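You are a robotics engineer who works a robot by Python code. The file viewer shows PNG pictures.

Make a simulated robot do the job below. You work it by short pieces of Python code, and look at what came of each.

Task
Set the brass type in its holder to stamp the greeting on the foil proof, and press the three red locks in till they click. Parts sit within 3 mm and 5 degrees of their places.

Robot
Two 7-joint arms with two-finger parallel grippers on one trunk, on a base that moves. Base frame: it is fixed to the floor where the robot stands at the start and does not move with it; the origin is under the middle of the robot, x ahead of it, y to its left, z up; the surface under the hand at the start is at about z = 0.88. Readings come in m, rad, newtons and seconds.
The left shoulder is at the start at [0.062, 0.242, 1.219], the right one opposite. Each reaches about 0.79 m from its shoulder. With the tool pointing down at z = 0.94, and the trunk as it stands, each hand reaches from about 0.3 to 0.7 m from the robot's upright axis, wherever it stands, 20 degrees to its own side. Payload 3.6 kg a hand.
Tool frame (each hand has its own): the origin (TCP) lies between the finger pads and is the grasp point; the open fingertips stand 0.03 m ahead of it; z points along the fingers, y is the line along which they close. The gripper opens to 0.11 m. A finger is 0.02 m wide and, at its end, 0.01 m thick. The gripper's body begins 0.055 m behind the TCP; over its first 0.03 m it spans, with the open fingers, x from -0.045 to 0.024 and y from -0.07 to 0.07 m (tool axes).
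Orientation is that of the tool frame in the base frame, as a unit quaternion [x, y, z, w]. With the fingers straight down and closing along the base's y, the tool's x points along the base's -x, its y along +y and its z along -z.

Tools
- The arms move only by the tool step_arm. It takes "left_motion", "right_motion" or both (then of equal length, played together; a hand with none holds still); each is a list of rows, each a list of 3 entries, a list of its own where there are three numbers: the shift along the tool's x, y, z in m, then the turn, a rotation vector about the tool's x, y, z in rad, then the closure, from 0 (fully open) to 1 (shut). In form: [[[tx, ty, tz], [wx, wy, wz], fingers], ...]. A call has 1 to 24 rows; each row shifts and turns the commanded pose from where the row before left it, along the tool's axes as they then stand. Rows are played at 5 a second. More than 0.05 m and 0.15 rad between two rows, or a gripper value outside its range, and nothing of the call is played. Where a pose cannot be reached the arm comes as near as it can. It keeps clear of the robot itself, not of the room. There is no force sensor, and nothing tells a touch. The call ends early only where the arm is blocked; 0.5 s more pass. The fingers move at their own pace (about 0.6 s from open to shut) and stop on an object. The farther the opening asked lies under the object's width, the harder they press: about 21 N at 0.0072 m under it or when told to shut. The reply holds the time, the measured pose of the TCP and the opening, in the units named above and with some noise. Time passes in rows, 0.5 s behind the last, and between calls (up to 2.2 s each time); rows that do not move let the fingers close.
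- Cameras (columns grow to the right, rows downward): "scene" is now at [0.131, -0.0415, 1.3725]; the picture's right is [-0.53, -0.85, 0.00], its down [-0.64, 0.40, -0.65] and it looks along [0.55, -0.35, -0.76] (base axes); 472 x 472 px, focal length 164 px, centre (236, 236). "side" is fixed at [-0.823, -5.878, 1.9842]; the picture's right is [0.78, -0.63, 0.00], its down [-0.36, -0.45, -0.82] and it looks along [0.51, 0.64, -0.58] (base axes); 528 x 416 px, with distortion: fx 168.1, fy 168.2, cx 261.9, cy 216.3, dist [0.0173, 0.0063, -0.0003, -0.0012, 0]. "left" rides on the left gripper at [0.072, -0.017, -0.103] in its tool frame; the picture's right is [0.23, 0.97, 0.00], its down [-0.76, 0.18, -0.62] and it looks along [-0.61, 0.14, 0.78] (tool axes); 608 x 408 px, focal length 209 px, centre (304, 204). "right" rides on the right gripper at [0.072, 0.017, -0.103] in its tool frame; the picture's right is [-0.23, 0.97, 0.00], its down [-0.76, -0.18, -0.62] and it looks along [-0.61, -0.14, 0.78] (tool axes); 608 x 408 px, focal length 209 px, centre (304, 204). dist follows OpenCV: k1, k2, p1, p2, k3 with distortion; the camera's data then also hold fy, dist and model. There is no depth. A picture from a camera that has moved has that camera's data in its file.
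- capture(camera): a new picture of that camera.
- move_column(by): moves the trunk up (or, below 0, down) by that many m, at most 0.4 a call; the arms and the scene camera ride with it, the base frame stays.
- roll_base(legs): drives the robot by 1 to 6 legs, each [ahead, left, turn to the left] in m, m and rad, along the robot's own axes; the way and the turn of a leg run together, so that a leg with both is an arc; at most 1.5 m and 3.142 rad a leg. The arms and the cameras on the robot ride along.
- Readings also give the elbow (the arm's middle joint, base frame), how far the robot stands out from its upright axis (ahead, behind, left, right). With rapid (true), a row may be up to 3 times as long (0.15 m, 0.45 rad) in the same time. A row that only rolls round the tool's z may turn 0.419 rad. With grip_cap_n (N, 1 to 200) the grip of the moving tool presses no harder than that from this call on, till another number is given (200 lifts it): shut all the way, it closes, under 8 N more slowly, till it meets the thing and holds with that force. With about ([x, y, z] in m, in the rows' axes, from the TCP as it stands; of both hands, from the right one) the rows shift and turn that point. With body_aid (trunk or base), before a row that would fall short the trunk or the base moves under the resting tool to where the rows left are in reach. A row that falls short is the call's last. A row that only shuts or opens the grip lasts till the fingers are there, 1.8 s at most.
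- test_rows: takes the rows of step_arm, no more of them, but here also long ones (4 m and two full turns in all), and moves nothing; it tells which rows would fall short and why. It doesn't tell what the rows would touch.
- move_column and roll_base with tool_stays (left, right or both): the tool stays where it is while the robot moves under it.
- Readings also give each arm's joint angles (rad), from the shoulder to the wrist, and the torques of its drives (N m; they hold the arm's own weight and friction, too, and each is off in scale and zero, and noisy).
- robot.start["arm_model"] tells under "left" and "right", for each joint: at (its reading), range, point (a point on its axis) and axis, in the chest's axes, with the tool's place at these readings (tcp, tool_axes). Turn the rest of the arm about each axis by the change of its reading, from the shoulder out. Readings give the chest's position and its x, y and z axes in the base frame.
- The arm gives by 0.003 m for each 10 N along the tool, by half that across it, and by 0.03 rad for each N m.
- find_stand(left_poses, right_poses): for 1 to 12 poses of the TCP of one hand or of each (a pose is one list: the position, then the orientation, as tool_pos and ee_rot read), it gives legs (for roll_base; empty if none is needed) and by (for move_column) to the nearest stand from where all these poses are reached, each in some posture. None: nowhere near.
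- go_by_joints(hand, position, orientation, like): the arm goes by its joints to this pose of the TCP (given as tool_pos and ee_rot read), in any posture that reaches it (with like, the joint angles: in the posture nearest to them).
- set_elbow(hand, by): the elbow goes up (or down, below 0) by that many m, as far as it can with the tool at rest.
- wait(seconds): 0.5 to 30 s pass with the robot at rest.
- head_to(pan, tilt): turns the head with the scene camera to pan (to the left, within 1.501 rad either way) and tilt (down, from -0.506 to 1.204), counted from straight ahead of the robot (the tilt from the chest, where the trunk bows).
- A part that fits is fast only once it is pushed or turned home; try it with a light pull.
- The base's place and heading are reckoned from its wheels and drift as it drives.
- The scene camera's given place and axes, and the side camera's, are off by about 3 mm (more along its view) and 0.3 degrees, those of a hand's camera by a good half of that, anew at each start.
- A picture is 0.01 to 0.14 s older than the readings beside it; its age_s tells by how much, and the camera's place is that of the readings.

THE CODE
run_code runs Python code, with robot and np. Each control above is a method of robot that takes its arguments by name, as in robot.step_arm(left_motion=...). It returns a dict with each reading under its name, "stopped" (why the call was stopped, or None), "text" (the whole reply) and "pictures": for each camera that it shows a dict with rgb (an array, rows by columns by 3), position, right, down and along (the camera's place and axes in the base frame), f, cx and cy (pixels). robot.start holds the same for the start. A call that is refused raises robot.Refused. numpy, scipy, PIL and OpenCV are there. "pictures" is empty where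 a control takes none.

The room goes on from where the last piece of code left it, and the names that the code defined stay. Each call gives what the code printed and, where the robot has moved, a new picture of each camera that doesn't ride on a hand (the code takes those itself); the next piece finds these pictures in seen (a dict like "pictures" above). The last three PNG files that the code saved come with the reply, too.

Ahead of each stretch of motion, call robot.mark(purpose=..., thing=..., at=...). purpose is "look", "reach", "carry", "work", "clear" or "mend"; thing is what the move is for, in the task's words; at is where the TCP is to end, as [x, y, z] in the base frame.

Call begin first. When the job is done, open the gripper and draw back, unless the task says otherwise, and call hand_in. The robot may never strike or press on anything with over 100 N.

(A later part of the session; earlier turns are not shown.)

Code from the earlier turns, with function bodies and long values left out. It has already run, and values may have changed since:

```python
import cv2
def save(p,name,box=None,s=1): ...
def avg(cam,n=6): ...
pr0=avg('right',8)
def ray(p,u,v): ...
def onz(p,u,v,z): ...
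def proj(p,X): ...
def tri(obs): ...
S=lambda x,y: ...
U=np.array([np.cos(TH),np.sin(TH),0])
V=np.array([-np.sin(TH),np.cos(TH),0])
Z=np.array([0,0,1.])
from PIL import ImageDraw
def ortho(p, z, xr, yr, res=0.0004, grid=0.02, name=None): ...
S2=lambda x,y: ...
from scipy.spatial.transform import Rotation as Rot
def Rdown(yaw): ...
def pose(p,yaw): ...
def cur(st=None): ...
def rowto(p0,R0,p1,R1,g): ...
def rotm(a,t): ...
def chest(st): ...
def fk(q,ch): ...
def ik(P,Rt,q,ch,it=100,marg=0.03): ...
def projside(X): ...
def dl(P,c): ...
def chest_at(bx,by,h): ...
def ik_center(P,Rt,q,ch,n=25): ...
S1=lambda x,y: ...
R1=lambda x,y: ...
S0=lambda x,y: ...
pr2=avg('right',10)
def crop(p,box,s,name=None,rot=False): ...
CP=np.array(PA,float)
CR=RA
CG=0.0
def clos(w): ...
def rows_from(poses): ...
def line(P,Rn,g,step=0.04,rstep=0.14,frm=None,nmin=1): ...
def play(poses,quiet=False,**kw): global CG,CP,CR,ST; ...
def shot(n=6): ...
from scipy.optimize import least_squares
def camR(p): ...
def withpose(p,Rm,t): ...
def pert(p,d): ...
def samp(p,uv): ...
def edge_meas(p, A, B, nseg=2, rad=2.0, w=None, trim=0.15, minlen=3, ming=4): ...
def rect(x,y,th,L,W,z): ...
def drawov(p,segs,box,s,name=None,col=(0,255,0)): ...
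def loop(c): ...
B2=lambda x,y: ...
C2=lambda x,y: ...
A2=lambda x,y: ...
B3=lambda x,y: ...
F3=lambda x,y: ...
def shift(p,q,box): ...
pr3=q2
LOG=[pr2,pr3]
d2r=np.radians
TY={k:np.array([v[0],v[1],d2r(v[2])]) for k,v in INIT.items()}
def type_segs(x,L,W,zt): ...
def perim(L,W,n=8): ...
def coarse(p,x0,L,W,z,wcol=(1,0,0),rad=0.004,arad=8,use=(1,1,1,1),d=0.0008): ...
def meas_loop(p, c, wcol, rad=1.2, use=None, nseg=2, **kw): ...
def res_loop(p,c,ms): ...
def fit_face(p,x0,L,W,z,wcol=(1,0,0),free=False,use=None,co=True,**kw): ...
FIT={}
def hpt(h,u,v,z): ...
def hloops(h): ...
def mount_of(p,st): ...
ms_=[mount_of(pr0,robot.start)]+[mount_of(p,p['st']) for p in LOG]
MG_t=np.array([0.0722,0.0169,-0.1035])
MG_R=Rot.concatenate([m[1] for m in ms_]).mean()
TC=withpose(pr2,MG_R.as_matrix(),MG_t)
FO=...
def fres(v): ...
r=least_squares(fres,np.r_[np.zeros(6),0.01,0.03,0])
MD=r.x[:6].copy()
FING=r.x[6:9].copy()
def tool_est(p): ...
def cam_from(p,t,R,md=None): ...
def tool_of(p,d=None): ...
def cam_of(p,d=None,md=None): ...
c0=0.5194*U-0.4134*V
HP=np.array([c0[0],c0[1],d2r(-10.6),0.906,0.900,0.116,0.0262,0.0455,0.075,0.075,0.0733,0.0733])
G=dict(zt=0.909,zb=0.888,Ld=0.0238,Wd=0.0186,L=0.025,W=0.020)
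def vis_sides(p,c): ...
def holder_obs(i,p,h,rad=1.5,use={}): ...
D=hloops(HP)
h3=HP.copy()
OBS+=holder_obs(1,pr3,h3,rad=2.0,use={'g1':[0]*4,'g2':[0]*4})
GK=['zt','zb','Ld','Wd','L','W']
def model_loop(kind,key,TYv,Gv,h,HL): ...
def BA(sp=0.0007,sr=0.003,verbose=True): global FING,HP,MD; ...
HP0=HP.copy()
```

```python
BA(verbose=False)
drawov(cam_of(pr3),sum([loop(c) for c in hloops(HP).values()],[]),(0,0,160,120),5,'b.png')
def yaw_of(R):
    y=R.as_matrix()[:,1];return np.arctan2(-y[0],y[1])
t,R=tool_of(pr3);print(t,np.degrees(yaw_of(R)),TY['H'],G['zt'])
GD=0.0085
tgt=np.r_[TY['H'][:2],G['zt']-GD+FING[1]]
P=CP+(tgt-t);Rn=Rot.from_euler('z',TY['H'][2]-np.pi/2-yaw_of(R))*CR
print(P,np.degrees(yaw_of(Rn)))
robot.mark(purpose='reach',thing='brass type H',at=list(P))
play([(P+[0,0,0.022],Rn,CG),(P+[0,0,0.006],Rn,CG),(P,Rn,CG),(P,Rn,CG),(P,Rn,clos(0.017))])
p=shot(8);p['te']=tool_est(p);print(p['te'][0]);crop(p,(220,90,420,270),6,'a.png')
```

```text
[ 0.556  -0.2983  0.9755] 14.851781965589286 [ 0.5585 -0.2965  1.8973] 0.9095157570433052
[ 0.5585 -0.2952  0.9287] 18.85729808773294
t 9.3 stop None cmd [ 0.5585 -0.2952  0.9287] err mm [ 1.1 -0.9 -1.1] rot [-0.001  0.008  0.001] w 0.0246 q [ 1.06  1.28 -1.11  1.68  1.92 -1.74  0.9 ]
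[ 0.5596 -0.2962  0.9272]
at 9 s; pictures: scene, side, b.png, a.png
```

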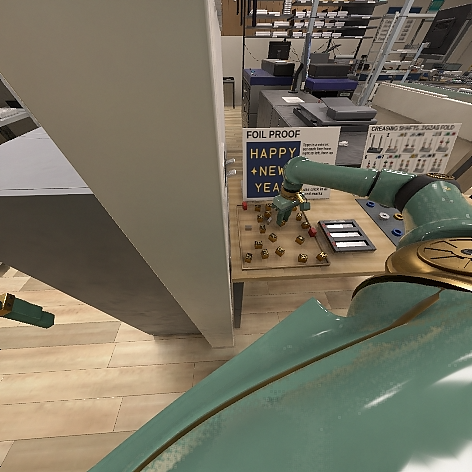

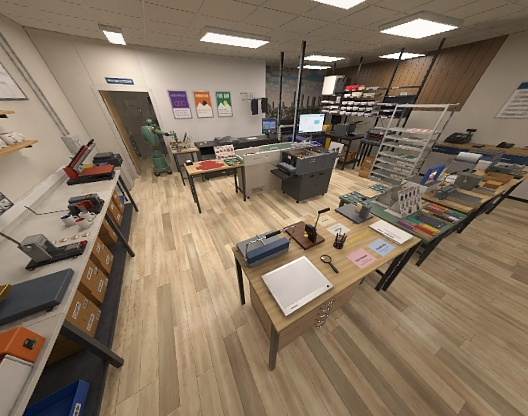

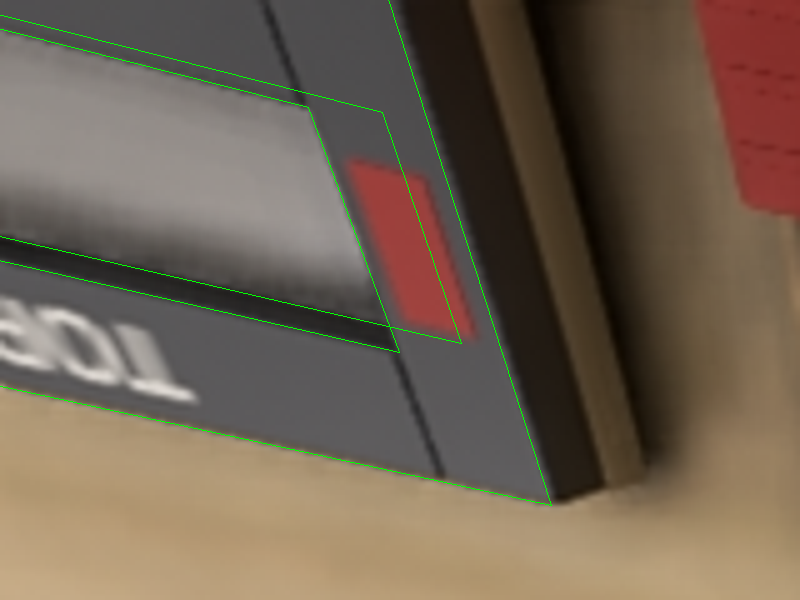

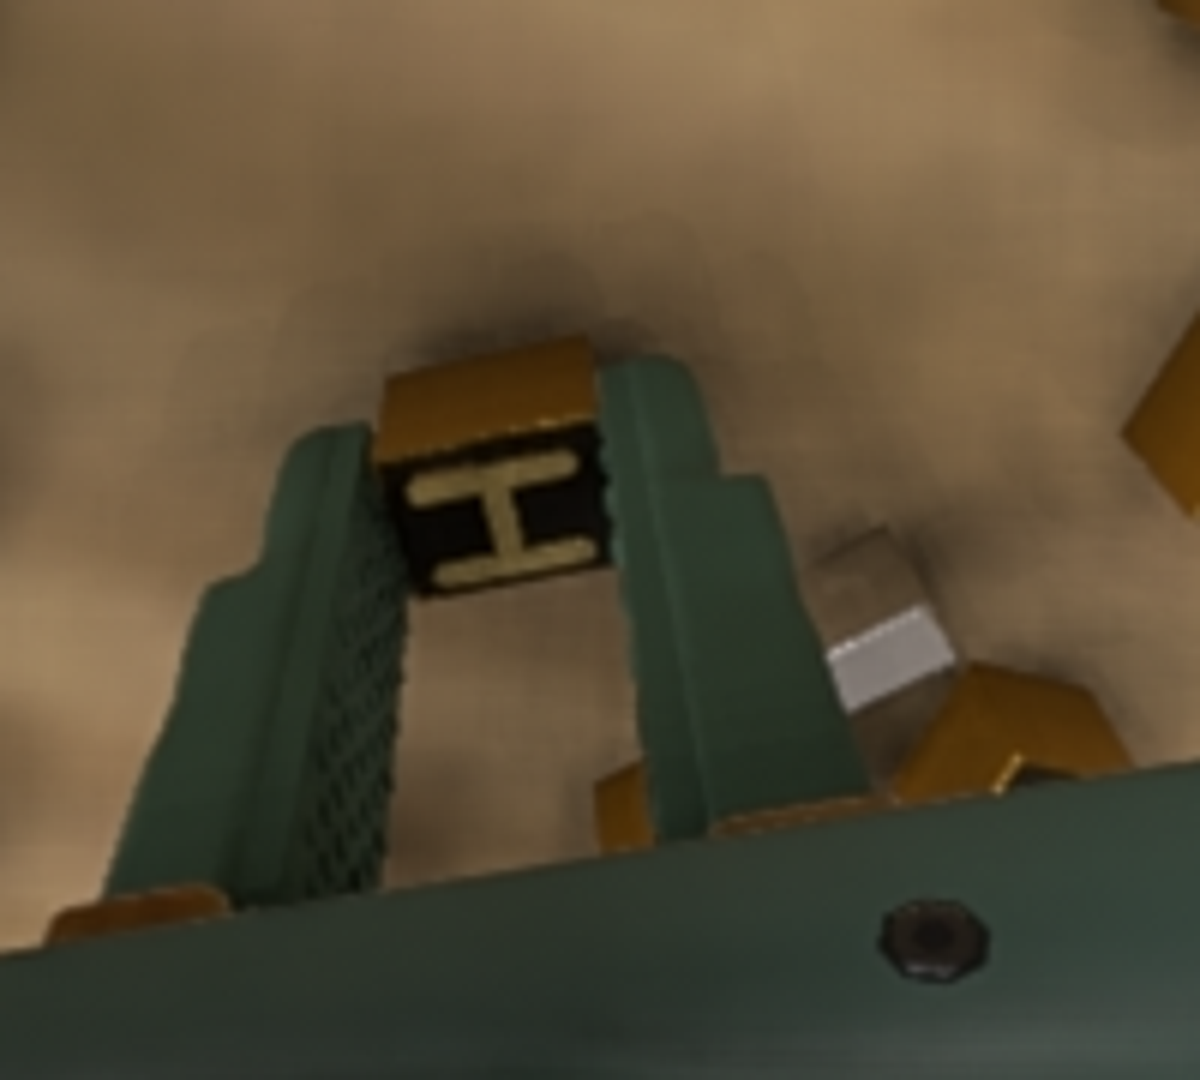

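```python
def rows_from(poses):
    p,R=CP.copy(),CR;rows=[]
    for P,Rn,g in poses:
        rv=(R.inv()*Rn).as_rotvec();rv[np.abs(rv)<1e-7]=0
        rows.append([[float(x) for x in R.inv().apply(np.array(P)-p)],[float(x) for x in rv],float(g)]);p,R=np.array(P,float),Rn
    return rows
CY=yaw_of(CR)  # unwrapped commanded yaw
def sstep(x): x=np.clip(x,0,1);return x*x*(3-2*x)
def arc(P1,y1,zt,g,up=0.02,down=0.015,step=0.04,rstep=0.28,P0=None,y0=None,g0=None,via=None):
    # rise by `up` straight, swing over at height zt, come down the last `down` straight
    P0=CP.copy() if P0 is None else np.array(P0);y0=CY if y0 is None else y0;P1=np.array(P1,float)
    A=P0+[0,0,up];B=P1+[0,0,down];out=[]
    if up>0: out.append((A,Rdown(y0),g if g0 is None else g0))
    s=np.linspace(0,1,400);h=sstep(s)
    C1=np.r_[A[:2],max(zt,A[2])];C2=np.r_[B[:2],max(zt,B[2])]
    xy=A[:2]+np.outer(h,B[:2]-A[:2])
    if via is not None: xy=xy+np.outer(4*h*(1-h),np.array(via)-(A[:2]+B[:2])/2)
    z=A[2]+(C1[2]-A[2])*np.sin(np.clip(s/0.3,0,1)*np.pi/2);z=z+(C2[2]-C1[2])*h
    z=z+(B[2]-C2[2])*(1-np.sin(np.clip((1-s)/0.3,0,1)*np.pi/2))
    X=np.c_[xy,z];Y=y0+(y1-y0)*h
    c=np.r_[0,np.cumsum(np.maximum(np.linalg.norm(np.diff(X,axis=0),axis=1)/step,np.abs(np.diff(Y))/rstep))]
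    n=int(np.ceil(c[-1]*1.12))+1
    u=np.arange(1,n+1)/n;u=0.75*u+0.25*sstep(u)
    for uu in u:
        ss=np.interp(uu*c[-1],c,s);out.append((np.array([np.interp(ss,s,X[:,j]) for j in range(3)]),Rdown(np.interp(ss,s,Y)),g))
    if down>0: out.append((P1,Rdown(y1),g))
    return out
def check(poses):
    r=robot.test_rows(right_motion=rows_from(poses));return r['text']
def go(poses,y1=None,settle=1,**kw):
    global CY
    poses=list(poses)+[poses[-1]]*settle
    y=CY
    for _,Rn,_ in poses: y=y+(yaw_of(Rn)-y+np.pi)%(2*np.pi)-np.pi
    play(poses,**kw);CY=y
def look(n=6):
    p=shot(n);p['te']=tool_est(p);return p
def slot(j,v,h=None):
    h=HP if h is None else h
    return hpt(h,(1-j)*h[7],-h[5]/2+v,0)
GRIP=clos(0.017)
Pg=CP.copy()
S_=slot(0,0.010+0.002);P=np.r_[S_[:2],Pg[2]+(HP[3]-G['zb'])+0.008];yP=HP[2]+np.pi/2
ps_=arc(P,yP,Pg[2]+0.06,GRIP,down=0.012)
for a in ps_: print(a[0],round(np.degrees(yaw_of(a[1])),1))
print(check(ps_))
robot.mark(purpose='carry',thing='brass type H',at=list(P))
go(ps_,settle=2)
p=look(8);save(p,'a.png',None,2);crop(p,(220,60,420,240),6,'b.png')
```

```text
[ 0.5585 -0.2952  0.9487] 18.9
[ 0.5555 -0.3045  0.971 ] 21.0
[ 0.5481 -0.3277  0.9853] 26.3
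[ 0.5386 -0.3572  0.9887] 33.1
[ 0.5285 -0.3888  0.9887] 40.4
[ 0.5181 -0.4212  0.9887] 47.8
[ 0.5077 -0.4536  0.9887] 55.3
[ 0.4976 -0.4851  0.9887] 62.5
[ 0.488  -0.5149  0.9882] 69.4
[ 0.4795 -0.5415  0.9824] 75.5
[ 0.4742 -0.5579  0.9662] 79.2
[ 0.4742 -0.5579  0.9542] 79.2
every row is in reach
t 12.2 stop None cmd [ 0.4742 -0.5579  0.9542] err mm [-1.6  1.5  0.6] rot [-0.005  0.003 -0.002] w 0.0247 q [ 1.1   1.78 -1.38  1.44  2.15 -1.43 -1.02]
at 12 s; pictures: scene, side, a.png, b.png
```

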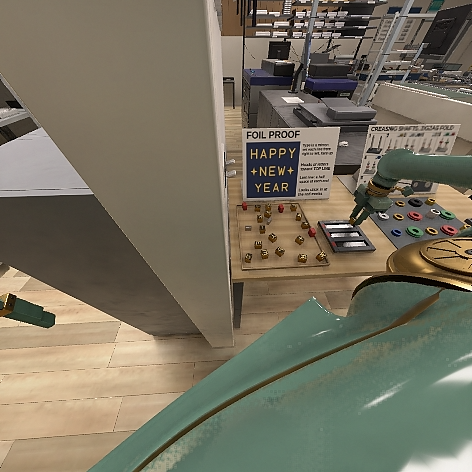

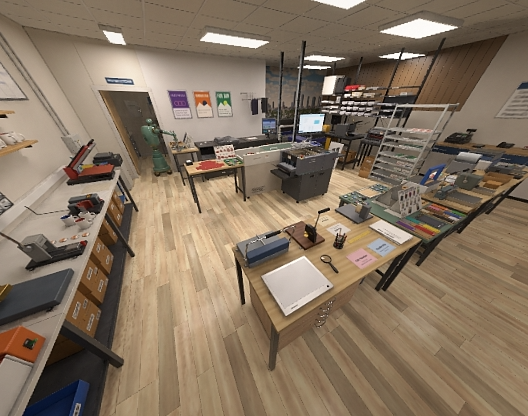

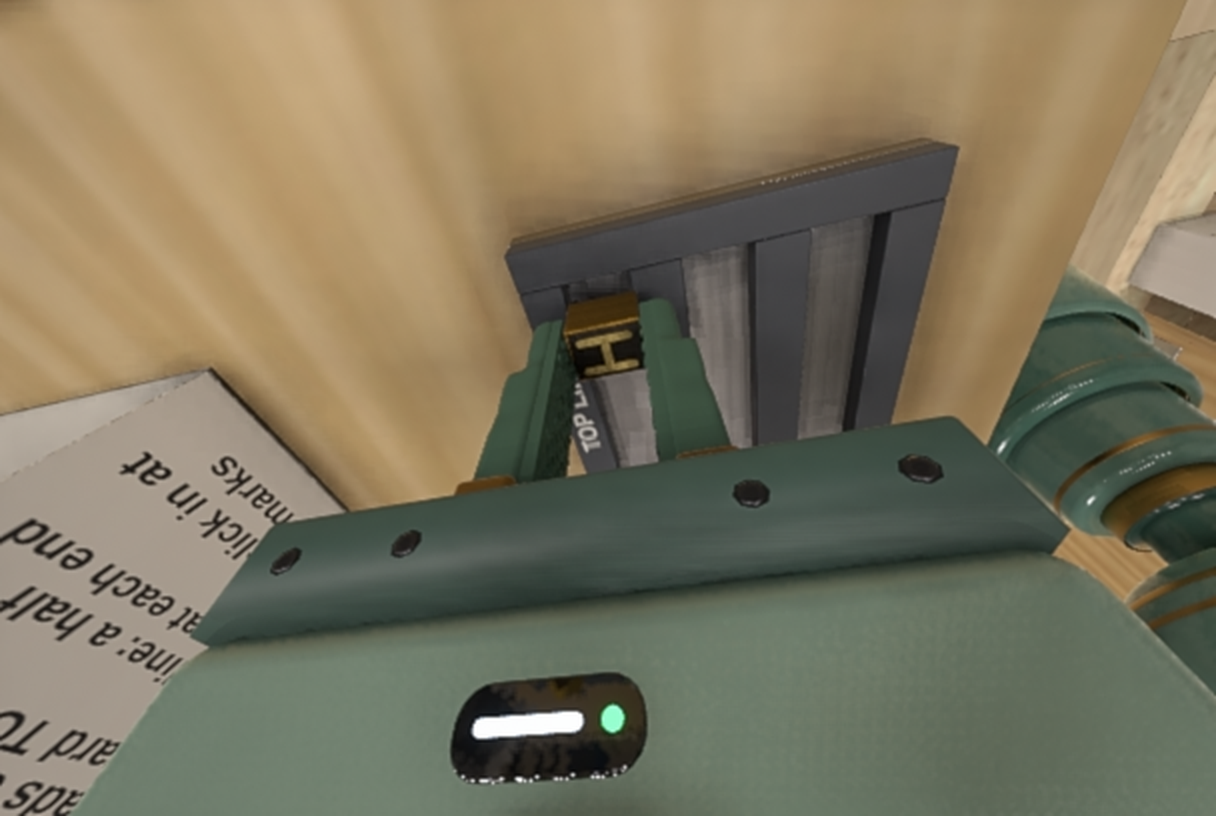

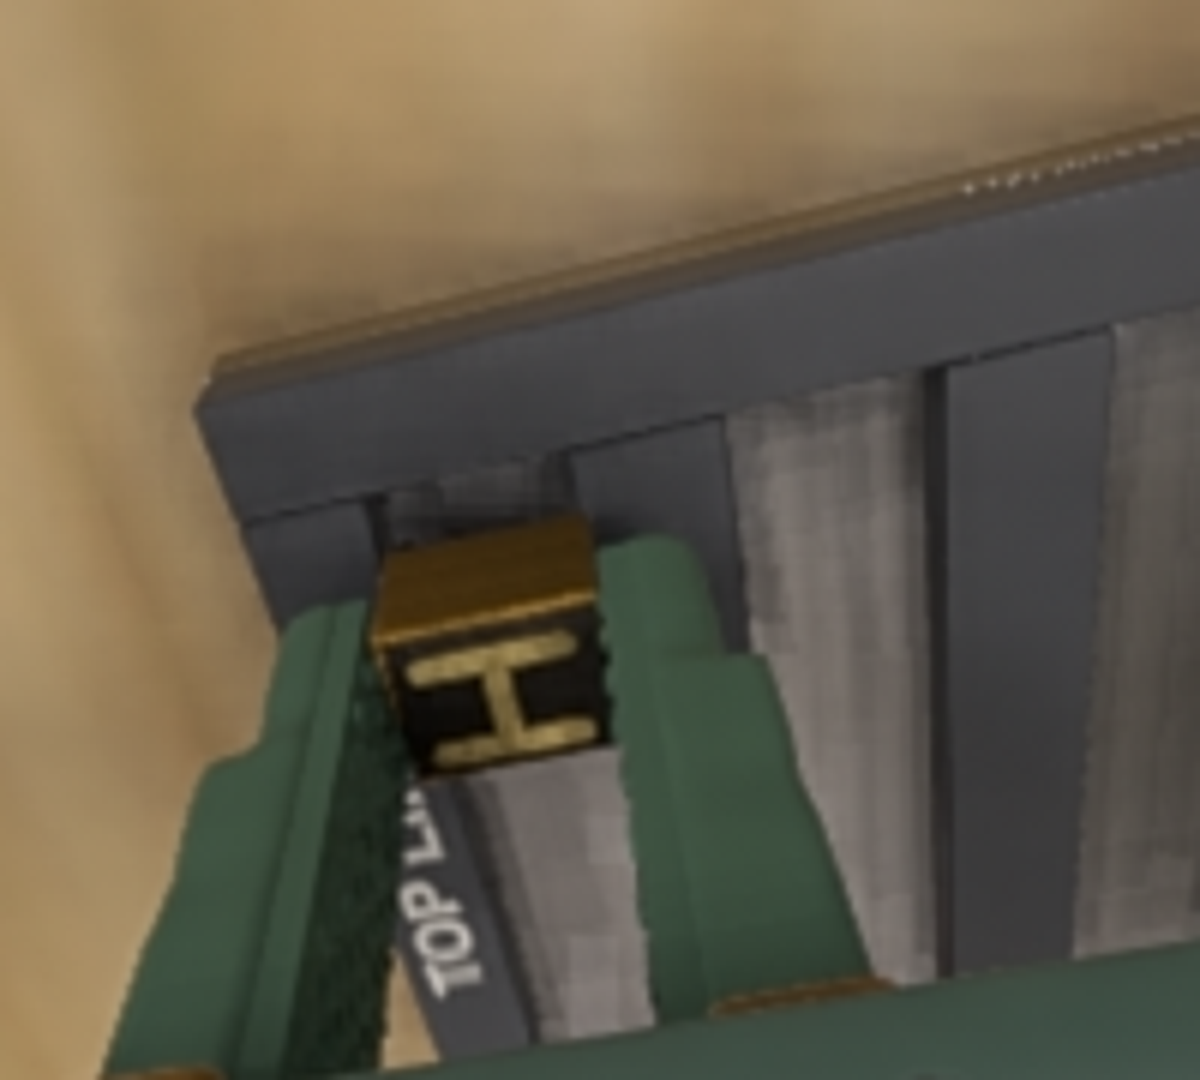

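```python
def toolcam(p): return cam_from(p,np.zeros(3),Rot.identity())
def boxpts(x,y,z): return np.array([[a,b,c] for a in x for b in y for c in z])
def hull(m,uv):
    cv2.fillConvexPoly(m,cv2.convexHull(np.round(np.clip(uv,-3000,3000)-0.5).astype(np.int32)),1)
PLACED={}  # name: (x,y,th,L,W,ztop)
def make_mask(p,cam,held=None,extra=True,dil=5):
    m=np.zeros((408,608),np.uint8);tc=toolcam(p);w=p['st']['right_grip_width']/2+0.0005
    cv2.fillPoly(m,[np.array([(135,262),(476,207),(536,264),(530,277),(608,350),(608,408),(30,408),(94,318)],np.int32)],1)
    for s in (1,-1):
        hull(m,proj(tc,boxpts([-0.011,0.011],[s*w,s*(w+0.012)],[0.029,-0.05])))
        hull(m,proj(tc,boxpts([-0.012,0.012],[s*w,s*(w+0.018)],[0.004,-0.055])))
    if held is not None: hull(m,proj(tc,boxpts([held[0]-held[2]/2,held[0]+held[2]/2],[-0.0125,0.0125],[held[1],held[1]+held[3]])))
    if extra:
        for k,v in PLACED.items():
            X=np.r_[rect(*v[:5],v[5]),rect(*v[:5],HP[3]-0.004)]
            if ((X-cam['position'])@cam['along']).min()>0.02: hull(m,proj(cam,X))
    return cv2.dilate(m,np.ones((dil,dil),np.uint8))
def unmasked(m,uv):
    uv=np.atleast_2d(uv);ok=(uv[:,0]>4)&(uv[:,0]<604)&(uv[:,1]>4)&(uv[:,1]<404)
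    i=np.clip(uv.astype(int),0,[607,407]);return ok&(m[i[:,1],i[:,0]]==0)
def holder_edges(cam,h):
    D=hloops(h);E=[]
    for k in ['o','g0','g1','g2']:
        c=D[k];vs=vis_sides(cam,c)
        for i,(A,B) in enumerate(loop(c)):
            n=np.cross(B-A,Z);n/=np.linalg.norm(n)
            if k=='o':
                if vs[i]<-0.02: E.append((k,i,A,B,n,np.array([1,.5,0])))
            elif vs[i]>0.03: E.append((k,i,A,B,n,-np.ones(3)/2))
            elif vs[i]<-0.15:
                E.append((k,i,A,B,n,np.ones(3)/2))
                if vs[i]<-0.3: E.append(('f'+k[1],i,D['f'+k[1]][i],D['f'+k[1]][(i+1)%4],n,-np.ones(3)/2))
    return E
def meas_holder(cam,h,mask,crad=0.005):
    E=holder_edges(cam,h);pts=[];ns=[];ws=[]
    for k,i,A,B,n,w in E:
        if k[0]=='f': continue
        N=int(np.linalg.norm(B-A)/0.002)
        for t in np.linspace(0.08,0.92,N): pts.append(A+t*(B-A));ns.append(n);ws.append(w)
    pts=np.array(pts);ns=np.array(ns);ws=np.array(ws)
    ok=((pts-cam['position'])@cam['along']>0.02);pts,ns,ws=pts[ok],ns[ok],ws[ok]
    ok=unmasked(mask,proj(cam,pts));pts,ns,ws=pts[ok],ns[ok],ws[ok]
    if len(pts)<10: return {},np.zeros(3)
    n2=proj(cam,pts+ns*1e-4)-proj(cam,pts);im=cam['rgb'].astype(np.float32)
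    tg=proj(cam,pts+np.cross(Z,ns)*1e-4)-proj(cam,pts);nn=np.c_[-tg[:,1],tg[:,0]];nn*=(np.sign((nn*n2).sum(1))/np.linalg.norm(nn,axis=1))[:,None]
    g=np.arange(-crad,crad+1e-9,0.0004);GX,GY=np.meshgrid(g,g,indexing='ij');Gd=np.c_[GX.ravel(),GY.ravel(),0*GX.ravel()]
    uv=proj(cam,pts[None]+Gd[:,None]).astype(np.float32)-0.5
    f=lambda u:(cv2.remap(im,u[...,0].astype(np.float32),u[...,1].astype(np.float32),cv2.INTER_LINEAR,borderMode=cv2.BORDER_REPLICATE)*ws).sum(-1)
    sc=np.clip(f(uv+nn*0.8)-f(uv-nn*0.8),-25,25).mean(1);sh=Gd[sc.argmax()]
    out={}
    for k,i,A,B,n,w in E:
        A=A+sh;B=B+sh;N=max(2,int(np.linalg.norm(B-A)/0.008));ed=np.linspace(0.06,0.94,N+1)
        for a,b in zip(ed[:-1],ed[1:]):
            A1,B1=A+a*(B-A),A+b*(B-A)
            if min((A1-cam['position'])@cam['along'],(B1-cam['position'])@cam['along'])<0.02: continue
            uv=proj(cam,np.array([A1,(A1+B1)/2,B1]))
            if not unmasked(mask,uv).all(): continue
            nn=np.array([-(uv[2]-uv[0])[1],(uv[2]-uv[0])[0]]);sg=np.sign(nn@(proj(cam,(A1+B1)/2+n*1e-4)-uv[1]))
            for m in edge_meas(cam,A1,B1,1,1.5,sg*w,trim=0.0,ming=7): out.setdefault(k,[]).append((i,(a+b)/2)+m[1:])
    return out,sh
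def showmeas(p,M,box,s,name=None,segs=(),cam=None):
    im=drawov(cam or p,segs,box,s);d=ImageDraw.Draw(im)
    for ms in M:
        for m in ms:
            x,y=(m[2]-box[:2])*s;d.ellipse([x-2,y-2,x+2,y+2],fill=(255,0,255))
    if name: im.save(name)
    return im
iv=len(LOG)-1;p=LOG[iv];cam=cam_of(p)
mask=make_mask(p,cam,(0,0.0197,0.020,0.022))
M,sh=meas_holder(cam,HP,mask);print(sh,{k:len(v) for k,v in M.items()})
for k,v in M.items(): OBS.append((iv,'hold',k,v))
c1=cam_of(LOG[1]);M1,sh=meas_holder(c1,HP,make_mask(LOG[1],c1));print(sh,{k:len(v) for k,v in M1.items()})
c0_=cam_of(LOG[0]);M0,sh=meas_holder(c0_,HP,make_mask(LOG[0],c0_));print(sh,{k:len(v) for k,v in M0.items()})
OBS=[o for o in OBS if not(o[1]=='hold' and o[0]<2)]+[(1,'hold',k,v) for k,v in M1.items()]+[(0,'hold',k,v) for k,v in M0.items()]
BA()
showmeas(p,M.values(),(240,55,490,245),6,'a.png',sum([loop(c) for k,c in hloops(HP).items() if k[0]!='f'],[]),cam_of(p))
```

```text
[0.001  0.0034 0.    ] {'o': 16, 'g0': 6, 'g1': 14, 'g2': 19, 'f2': 13}
[-0.0002 -0.0006 -0.    ] {'o': 8, 'g0': 10}
[-0.001  -0.0002 -0.    ] {'o': 31, 'g0': 32, 'f0': 16, 'g1': 32, 'f1': 3, 'g2': 3}
mount [-2.6727 -0.734   1.1799 -1.5175  1.2348 -2.9412  9.6412 28.4127  1.0187] +- [0.4183 0.3396 1.4186 1.8717 1.9581 1.7778 0.1208 1.446  0.2051]
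{'zt': np.float64(0.9112), 'zb': np.float64(0.8895), 'Ld': np.float64(0.0234), 'Wd': np.float64(0.0182), 'L': np.float64(0.0248), 'W': np.float64(0.0195)} [1.6594 1.7608 0.1327 0.1188 0.5898 0.4495]
holder [ 0.4384 -0.5011 -0.1879  0.9065  0.896   0.1158  0.0261  0.0452  0.0752  0.0751  0.0673  0.0728] -10.767219388580866 [ 0.573   0.5493  2.3833  1.5973  1.6142  0.3761  0.0872  0.1469  0.2508  0.2395 10.426   0.2464]
0 [ 1.0208  0.4141 -0.4929  0.6608  0.8236  0.4531]
1 [-0.5949 -0.0078 -0.131  -2.3942  0.4674 -2.9682]
3 [-0.2826 -0.4053  0.6545  0.4816  5.886   3.0269]
rms {'face': 0.85, 'foot': 0.26, 'hold': 0.85}
at 12 s; pictures: a.png
```

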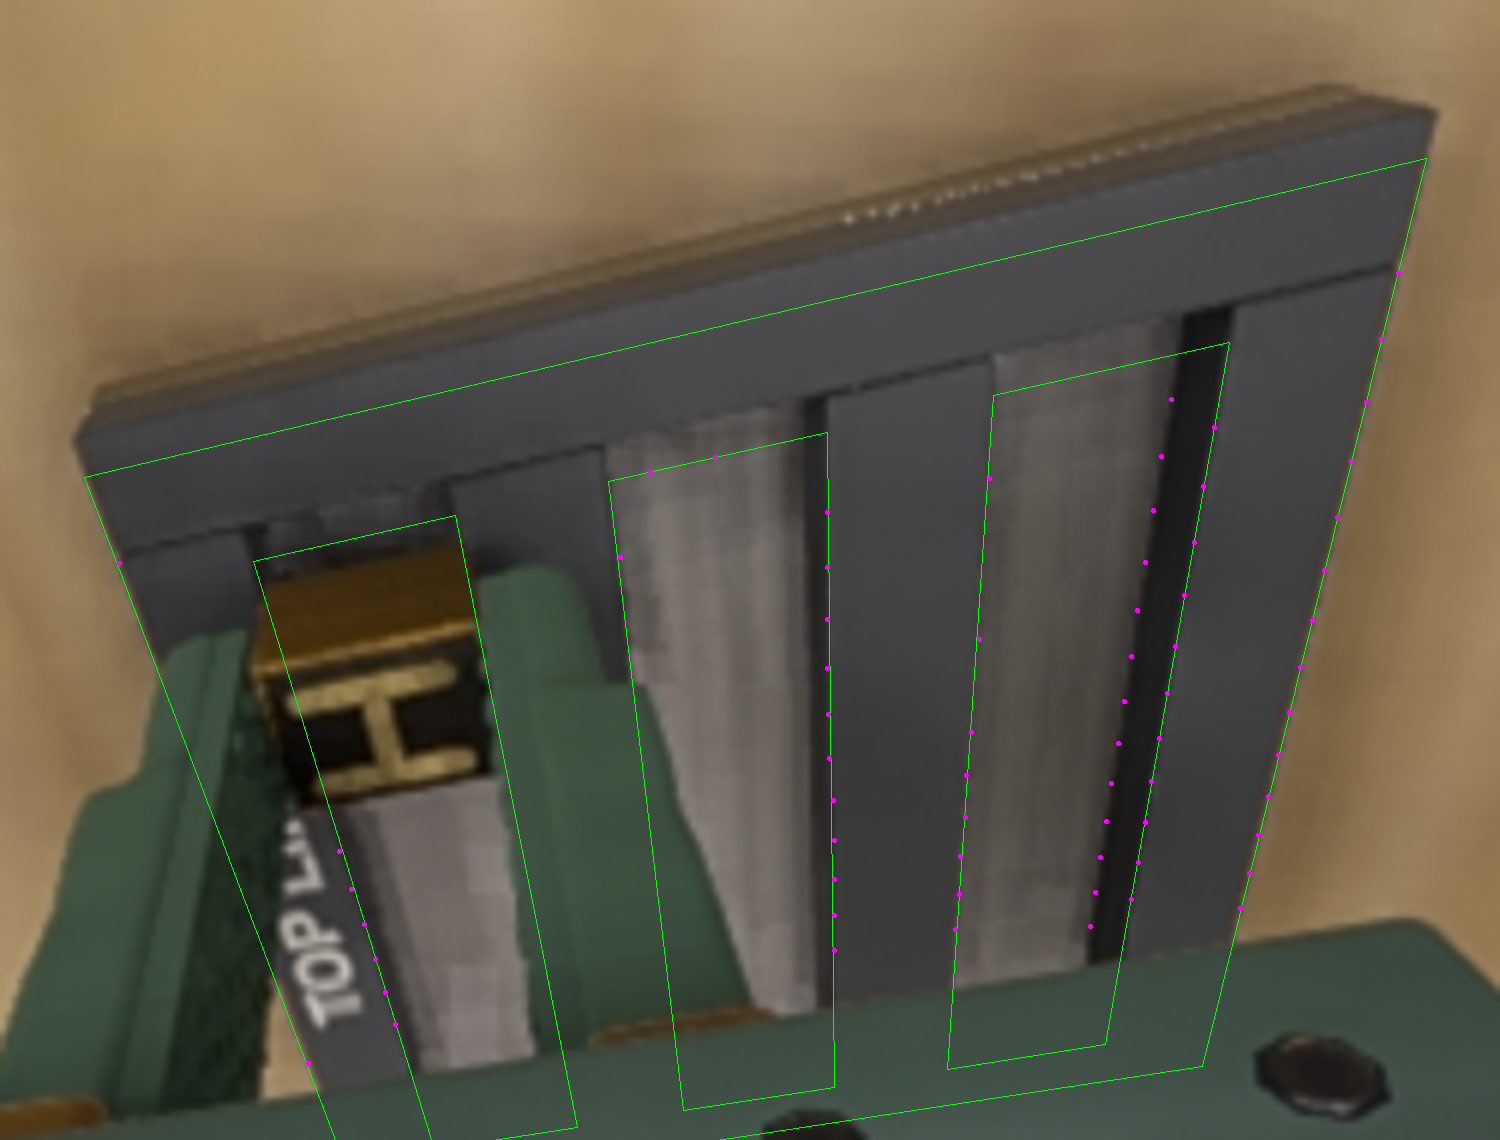

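```python
_hl=hloops
def hloops(h):
    D=_hl(h)
    D['s']=np.array([hpt(h,h[9],-h[5]/2,h[3]),hpt(h,h[9],h[5]/2,h[3]),hpt(h,-h[8],h[5]/2,h[3]),hpt(h,-h[8],-h[5]/2,h[3])])
    return D
def seam_list(h):
    c=hloops(h)['s'];out=[];T=h[8]+h[9]
    spans=[(h[7]+h[6]/2,h[9]),(h[6]/2,h[7]-h[6]/2),(-h[7]+h[6]/2,-h[6]/2),(-h[8],-h[7]-h[6]/2)]
    for a,b in spans:
        a+=0.002;b-=0.002
        out.append((1,(h[9]-b)/T,(h[9]-a)/T));out.append((3,(a+h[8])/T,(b+h[8])/T))
    return c,out
def valley(cam,A,B,rad=1.5,ming=5):
    a,b=proj(cam,np.array([A,B]));Ln=np.linalg.norm(b-a);n=np.array([-(b-a)[1],(b-a)[0]])/Ln
    offs=np.arange(-rad-1.5,rad+1.51,0.1);c=proj(cam,A+np.outer(np.linspace(0,1,max(4,int(Ln*1.5))),B-A))
    pr=samp(cam,c[:,None]+offs[None,:,None]*n).mean((0,2));s=pr[:-30]+pr[30:]-2*pr[15:-15];i=int(s.argmax())
    if i in(0,len(s)-1) or s[i]<ming: return None
    return proj(cam,(A+B)/2)+n*(offs[15+i]+0.05*(s[i-1]-s[i+1])/(s[i-1]-2*s[i]+s[i+1])),n,s[i]
_mh=meas_holder
def meas_holder(cam,h,mask,crad=0.005):
    out,sh=_mh(cam,h,mask,crad)
    c,sl=seam_list(h);e=hpt(h,1,0,0)-hpt(h,0,0,0);f=hpt(h,0,1,0)-hpt(h,0,0,0);su=sh@e
    segs=[]
    for i,a,b in sl:
        A=c[i]+a*(c[(i+1)%4]-c[i])+su*e;B=c[i]+b*(c[(i+1)%4]-c[i])+su*e
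        if ((A-cam['position'])@cam['along'])>0.02 and unmasked(mask,proj(cam,np.array([A,B]))).all(): segs.append((i,a,b,A,B))
    if not segs: return out,sh
    dv=np.arange(-crad,crad,0.0002);sc=[]
    for d in dv:
        s=0
        for i,a,b,A,B in segs:
            uv=proj(cam,A+np.outer(np.linspace(0,1,8),B-A)+d*f);n=np.array([-(uv[-1]-uv[0])[1],(uv[-1]-uv[0])[0]]);n/=np.linalg.norm(n)
            m=samp(cam,uv).mean();s+=min(25,min(samp(cam,uv+1.6*n).mean()-m,samp(cam,uv-1.6*n).mean()-m))
        sc.append(s)
    d=dv[int(np.argmax(sc))];h2=h.copy();h2[:2]+=(su*e+d*f)[:2]
    out,sh2=_mh(cam,h2,mask,0.0)
    for i,a,b,A,B in segs:
        m=valley(cam,A+d*f,B+d*f)
        if m: out.setdefault('s',[]).append((i,(a+b)/2)+m)
    return out,su*e+d*f
OBS=[o for o in OBS if o[1]!='hold']
MM={}
for i in (0,1,iv):
    q=LOG[i];c=cam_of(q);M,sh=meas_holder(c,HP,make_mask(q,c,(0,0.0197,0.020,0.022) if i==iv else None));MM[i]=M;print(i,sh,{k:len(v) for k,v in M.items()})
    OBS+=[(i,'hold',k,v) for k,v in M.items()]
BA()
showmeas(p,MM[iv].values(),(240,55,490,245),6,'a.png',sum([loop(c) for k,c in hloops(HP).items() if k[0]!='f'],[]),cam_of(p))
showmeas(pr2,MM[0].values(),(50,0,250,160),6,'b.png',sum([loop(c) for k,c in hloops(HP).items() if k[0]!='f'],[]),cam_of(pr2))
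```

```text
0 [-0.0007  0.0001 -0.    ] {'o': 30, 'g0': 32, 'f0': 16, 'g1': 33, 'f1': 3, 'g2': 3, 's': 6}
1 [-0.0006 -0.0005 -0.    ] {'o': 7, 'g0': 10, 's': 1}
3 [-0.0009 -0.0043 -0.    ] {'o': 17, 'g0': 6, 'g1': 14, 'g2': 21, 'f2': 13, 's': 4}
mount [-2.8645 -0.7498  1.0368 -1.7053  2.5452 -2.6794  9.6313 28.3346  1.0103] +- [0.4158 0.3335 1.4084 1.8349 1.9444 1.7568 0.1203 1.4395 0.205 ]
{'zt': np.float64(0.9086), 'zb': np.float64(0.8865), 'Ld': np.float64(0.0237), 'Wd': np.float64(0.0184), 'L': np.float64(0.0251), 'W': np.float64(0.0197)} [1.6378 1.7419 0.1325 0.1191 0.6003 0.4589]
holder [ 0.4377 -0.5036 -0.1888  0.9041  0.8934  0.1173  0.0264  0.0458  0.0762  0.076   0.0721  0.0738] -10.816279534728883 [ 0.5439  0.5285  2.349   1.5697  1.5853  0.3619  0.0844  0.1421  0.2418  0.2316 10.0191  0.2373]
0 [ 0.3846  0.0478  0.1465 -0.3568  0.9911 -0.569 ]
1 [-0.3901  0.01   -0.3917 -1.0837  1.5434 -3.0787]
3 [ 0.0044 -0.0582  0.2578  0.3417  5.2225  3.3421]
rms {'face': 0.85, 'foot': 0.28, 'hold': 0.89}
at 12 s; pictures: a.png, b.png
```

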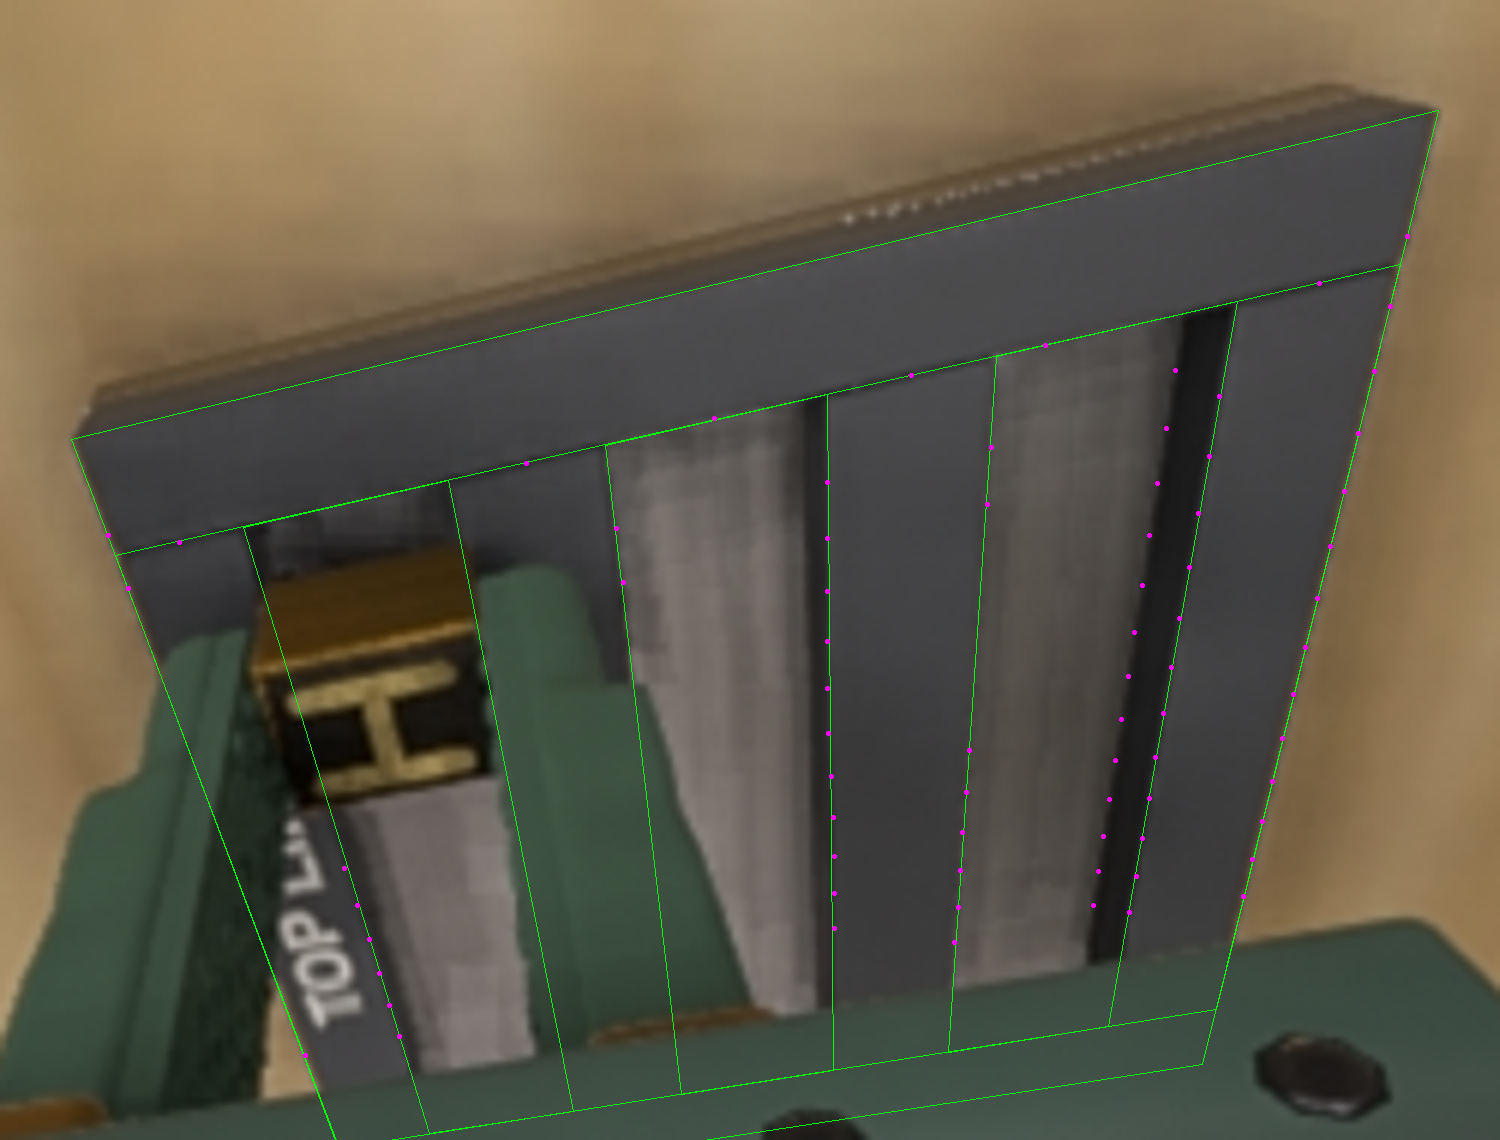

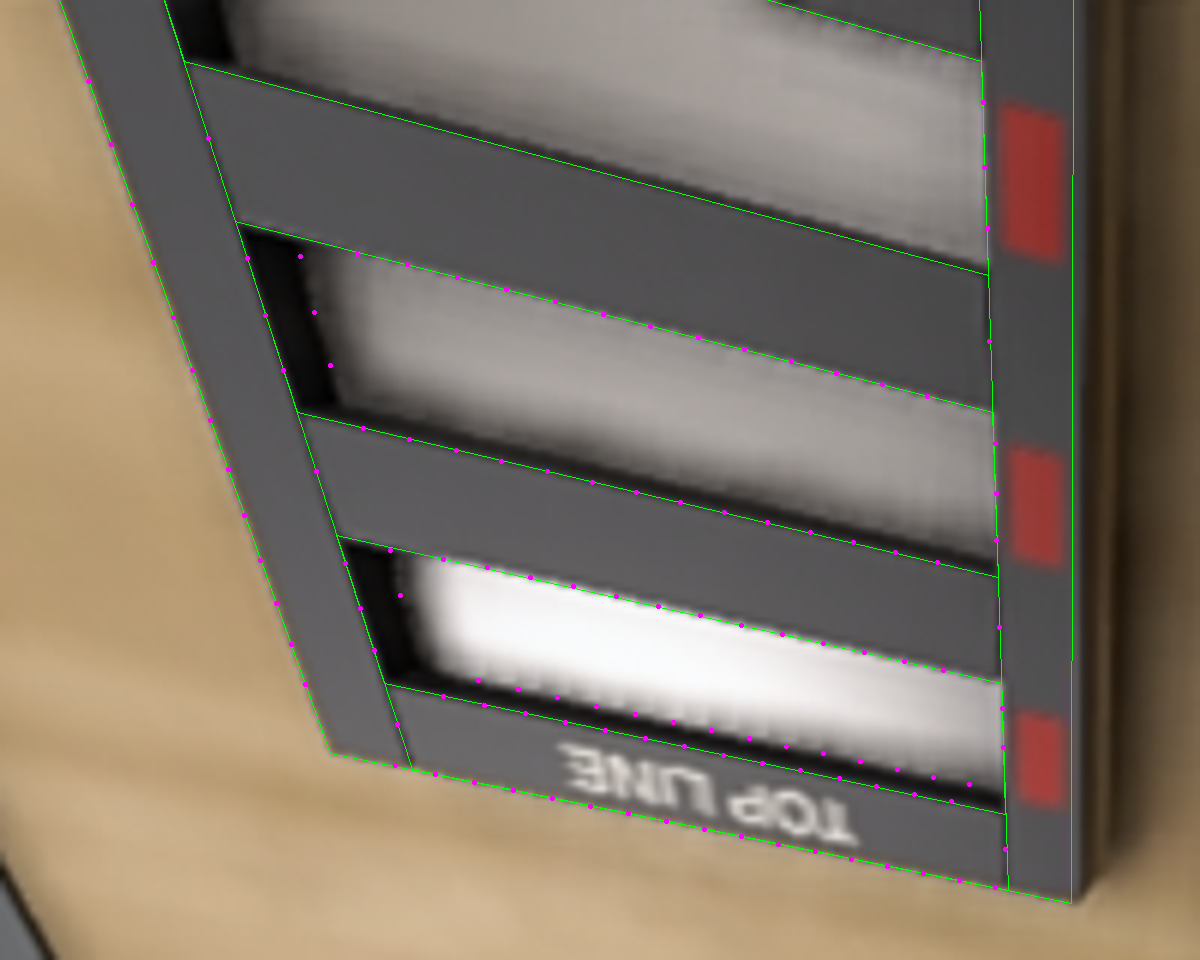

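```python
HP[10]=HP[11]
def held_loops(v,W,H,Wd,Ld=0.0237,L=0.025):
    x,y,z,tl,yw=v;Rm=Rot.from_rotvec([0,tl,yw])
    f=lambda a,b,c:Rm.apply(np.array([a,b,c]))+[x,y,z]
    return {'tn':(f(Wd/2,-Ld/2,0),f(Wd/2,Ld/2,0)),'tf':(f(-Wd/2,-Ld/2,0),f(-Wd/2,Ld/2,0)),'bn':(f(W/2,-L/2,H),f(W/2,L/2,H)),
            'v1':(f(W/2,-L/2,0.004),f(W/2,-L/2,H)),'v2':(f(W/2,L/2,0.004),f(W/2,L/2,H))}
def fit_held(p,x0,z0,W=0.0198,H=0.022,Wd=0.0184,cols=None,edges=('tn','tf','bn','v1','v2'),sz=0.0005,name=None,L=0.025,Ld=0.0237,crad=0.003):
    tc=toolcam(p);cols=cols or {'tn':(1,0,0),'tf':(1,0,0),'bn':(-1,0,1),'v1':(-1,0,1),'v2':(-1,0,1)}
    outd={'tn':[1,0,0],'tf':[-1,0,0],'bn':[1,0,1],'v1':[0,-1,0],'v2':[0,1,0]}
    def meas(v,rad):
        E=held_loops(v,W,H,Wd,Ld,L);M=[]
        for k in edges:
            A,B=E[k];uv=proj(tc,np.array([A,B]));nn=np.array([-(uv[1]-uv[0])[1],(uv[1]-uv[0])[0]]);sg=np.sign(nn@(proj(tc,A+np.array(outd[k])*1e-4)-uv[0]))
            M+=[(k,)+m for m in edge_meas(tc,A,B,1 if k[0]=='v' else 2,rad,None if cols[k] is None else sg*np.array(cols[k],float),trim=0.15,ming=5)]
        return M
    xs=x0+np.arange(-crad,crad+1e-9,0.0003);sc=[sum(min(m[4],40) for m in meas([x,0,z0,0,0],0.5)) for x in xs]
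    v=np.array([xs[int(np.argmax(sc))],0,z0,0,0])
    for it in range(2):
        M=meas(v,1.3)
        def f(u):
            E=held_loops(u,W,H,Wd,Ld,L)
            return np.r_[[(proj(tc,E[m[0]][0]*(1-m[1])+E[m[0]][1]*m[1])-m[2])@m[3]/0.3 for m in M],u[1]/0.0005,(u[2]-z0)/sz,u[3]/0.015,u[4]/0.008]
        r=least_squares(f,v,loss='soft_l1',x_scale=1e-3);v=r.x
    print('held x,y,z mm',np.round(v[:3]*1e3,2),'tilt,yaw deg',np.round(np.degrees(v[3:]),1),[(m[0],round(e*0.3,2)) for m,e in zip(M,r.fun)])
    if name: showmeas(p,[M],(262,128,352,208),9,name,list(held_loops(v,W,H,Wd,Ld,L).values()),tc)
    return v
def hframe(X,h=None):
    h=HP if h is None else h;d=np.array(X)-[h[0],h[1],0];c,s=np.cos(h[2]),np.sin(h[2])
    return np.array([d[0]*c+d[1]*s,-d[0]*s+d[1]*c+h[5]/2,d[2]])
def held_state(p,v,j,W,H):
    t,R=tool_of(p);Rb=R*Rot.from_rotvec([0,v[3],v[4]]);top=t+R.apply(v[:3]);bot=top+Rb.apply([0,0,H])
    a,b=hframe(top),hframe(bot);dy=(yaw_of(Rb)-HP[2]-np.pi/2+np.pi/2)%np.pi-np.pi/2
    S=dict(du=(a[0]+b[0])/2-(1-j)*HP[7],dub=b[0]-(1-j)*HP[7],vt=a[1],vb=b[1],zb=b[2]-HP[4],dyaw=dy)
    print('line',j,'du %.2f (foot %.2f) mm; right side at top %.2f foot %.2f mm; foot over floor %.2f mm; yaw %.2f deg'%(S['du']*1e3,S['dub']*1e3,(a[1]-W/2)*1e3,(b[1]-W/2)*1e3,S['zb']*1e3,np.degrees(dy)))
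    return S
v1=fit_held(LOG[2],0,0.0194,name='b.png')
v=fit_held(p,0,0.0194,name='a.png');v_=fit_held(p,0,0.0194,sz=0.01)
S=held_state(p,v,0,0.0198,0.022)
print(tool_of(p)[0],CP)
```

```text
held x,y,z mm [-0.93  0.18 19.33] tilt,yaw deg [-1.5  0. ] [('tn', np.float64(0.11)), ('tn', np.float64(0.16)), ('tf', np.float64(-0.06)), ('tf', np.float64(-0.11)), ('bn', np.float64(-0.07)), ('bn', np.float64(-0.04)), ('v1', np.float64(0.02)), ('v2', np.float64(-0.06))]
held x,y,z mm [-1.11  0.   19.32] tilt,yaw deg [0.1 0.1] [('tn', np.float64(0.01)), ('tn', np.float64(-0.03)), ('tf', np.float64(0.05)), ('tf', np.float64(-0.07)), ('bn', np.float64(0.03)), ('bn', np.float64(-0.03)), ('v1', np.float64(0.1)), ('v2', np.float64(-0.09))]
held x,y,z mm [-0.98  0.03 19.06] tilt,yaw deg [0.1 0.1] [('tn', np.float64(-0.01)), ('tn', np.float64(-0.04)), ('tf', np.float64(0.1)), ('tf', np.float64(-0.03)), ('bn', np.float64(0.02)), ('bn', np.float64(-0.05)), ('v1', np.float64(0.06)), ('v2', np.float64(-0.06))]
line 0 du -1.52 (foot -1.59) mm; right side at top 4.43 foot 4.30 mm; foot over floor 20.19 mm; yaw 0.10 deg
[ 0.4729 -0.5565  0.9549] [ 0.4742 -0.5579  0.9542]
at 12 s; pictures: b.png, a.png
```

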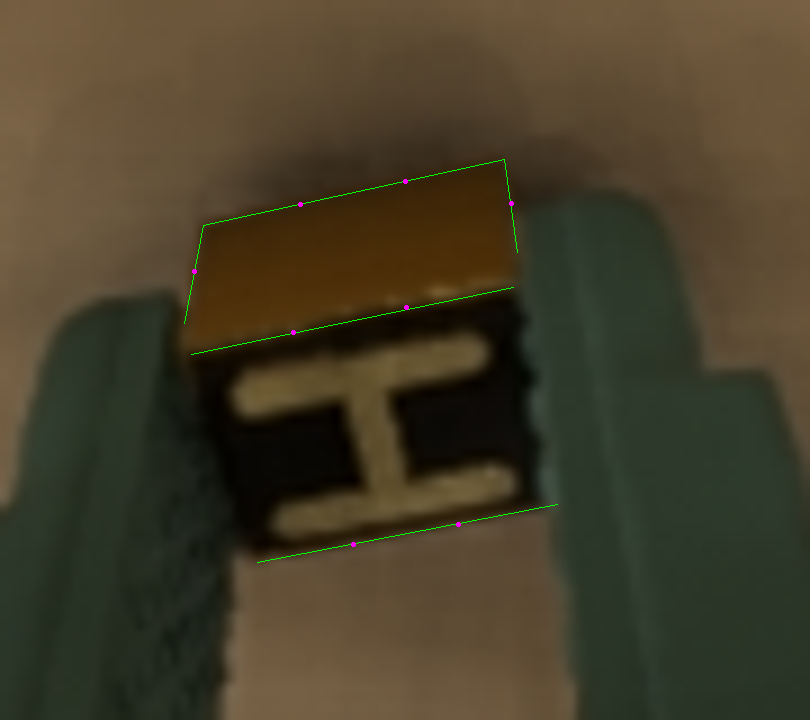

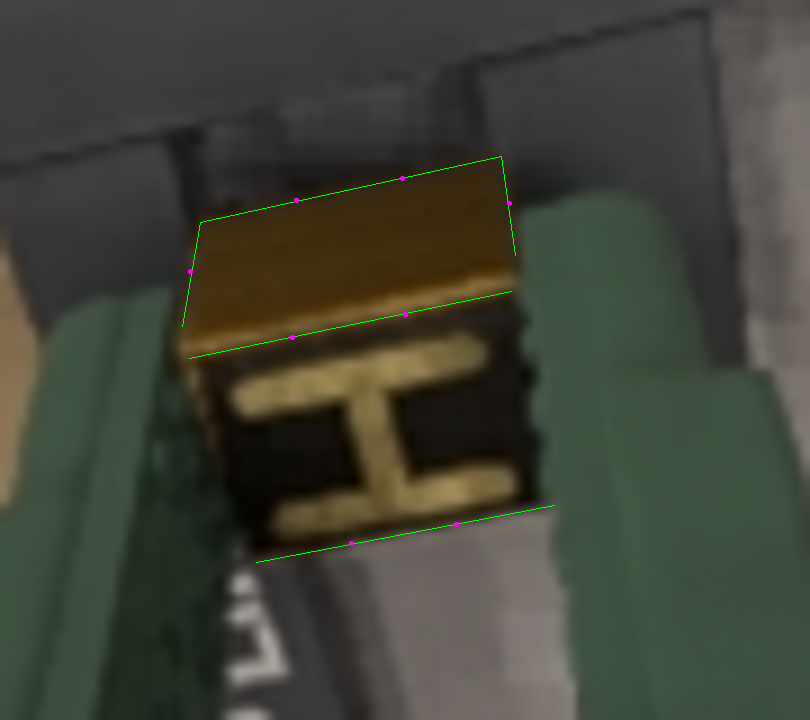

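```python
def hvec(du,dv,dz):
    return hpt(HP,du,dv,dz)-hpt(HP,0,0,0)
def localize(p,held=None,sp=0.0008,sr=0.003,store=True,name=None,crad=0.004):
    cam=cam_of(p);mask=make_mask(p,cam,held);M,sh=meas_holder(cam,HP,mask,crad);HL=hloops(HP)
    def f(d):
        c=cam_of(p,d)
        return np.concatenate([res_loop(c,HL[k],ms)/(0.4 if k[0]=='f' else 0.2) for k,ms in M.items()]+[d[:3]/sp,d[3:]/sr])
    r=least_squares(f,np.zeros(6),loss='soft_l1',f_scale=2,x_scale=1e-3);p['d']=r.x;p['M']=M
    print('loc',{k:len(v) for k,v in M.items()},'d',np.round(r.x*1e3,1),'rms',round(float(np.sqrt(np.mean(r.fun[:-6]**2))),2),'tool-cmd',np.round((tool_of(p)[0]-p['cmd'][0])*1e3,2))
    if store:
        i=[k for k,q in enumerate(LOG) if q is p][0];OBS[:]=[o for o in OBS if not(o[0]==i and o[1]=='hold')]+[(i,'hold',k,v) for k,v in M.items()]
    if name: showmeas(p,M.values(),(120,30,500,250),3.6,name,sum([loop(c) for k,c in HL.items() if k[0]=='g'],[]),cam_of(p))
P=CP+hvec(-S['du'],0.0015-(S['vb']-0.0099),0.0132-S['zb']);Rn=Rot.from_euler('z',-S['dyaw'])*CR
robot.mark(purpose='carry',thing='brass type H',at=list(P-[0,0,0.0132]))
go([(P,Rn,GRIP)],settle=1)
p=look(8);localize(p,(v[0],v[2],0.02,0.022),name='b.png')
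v=fit_held(p,v[0],0.0192,name='a.png');S=held_state(p,v,0,0.0198,0.022)
```

```text
t 12.9 stop None cmd [ 0.4752 -0.561   0.9473] err mm [-0.9  0.9  0.1] rot [-0.005  0.006 -0.   ] w 0.0247 q [ 1.09  1.77 -1.4   1.42  2.15 -1.4  -1.04]
loc {'o': 14, 'g0': 5, 'g1': 13, 'g2': 13, 'f2': 12, 's': 4} d [ 0.3  0.4 -0.6  0.8  0.6  2.9] rms 0.63 tool-cmd [-0.86  1.04 -0.71]
held x,y,z mm [-0.98  0.13 19.09] tilt,yaw deg [0.4 0.1] [('tn', np.float64(-0.01)), ('tn', np.float64(-0.01)), ('tf', np.float64(-0.04)), ('tf', np.float64(-0.12)), ('bn', np.float64(0.22)), ('bn', np.float64(-0.01)), ('v1', np.float64(-0.01)), ('v2', np.float64(-0.02))]
line 0 du 0.49 (foot 0.44) mm; right side at top 1.21 foot 0.96 mm; foot over floor 12.07 mm; yaw 0.05 deg
at 13 s; pictures: scene, side, b.png, a.png
```

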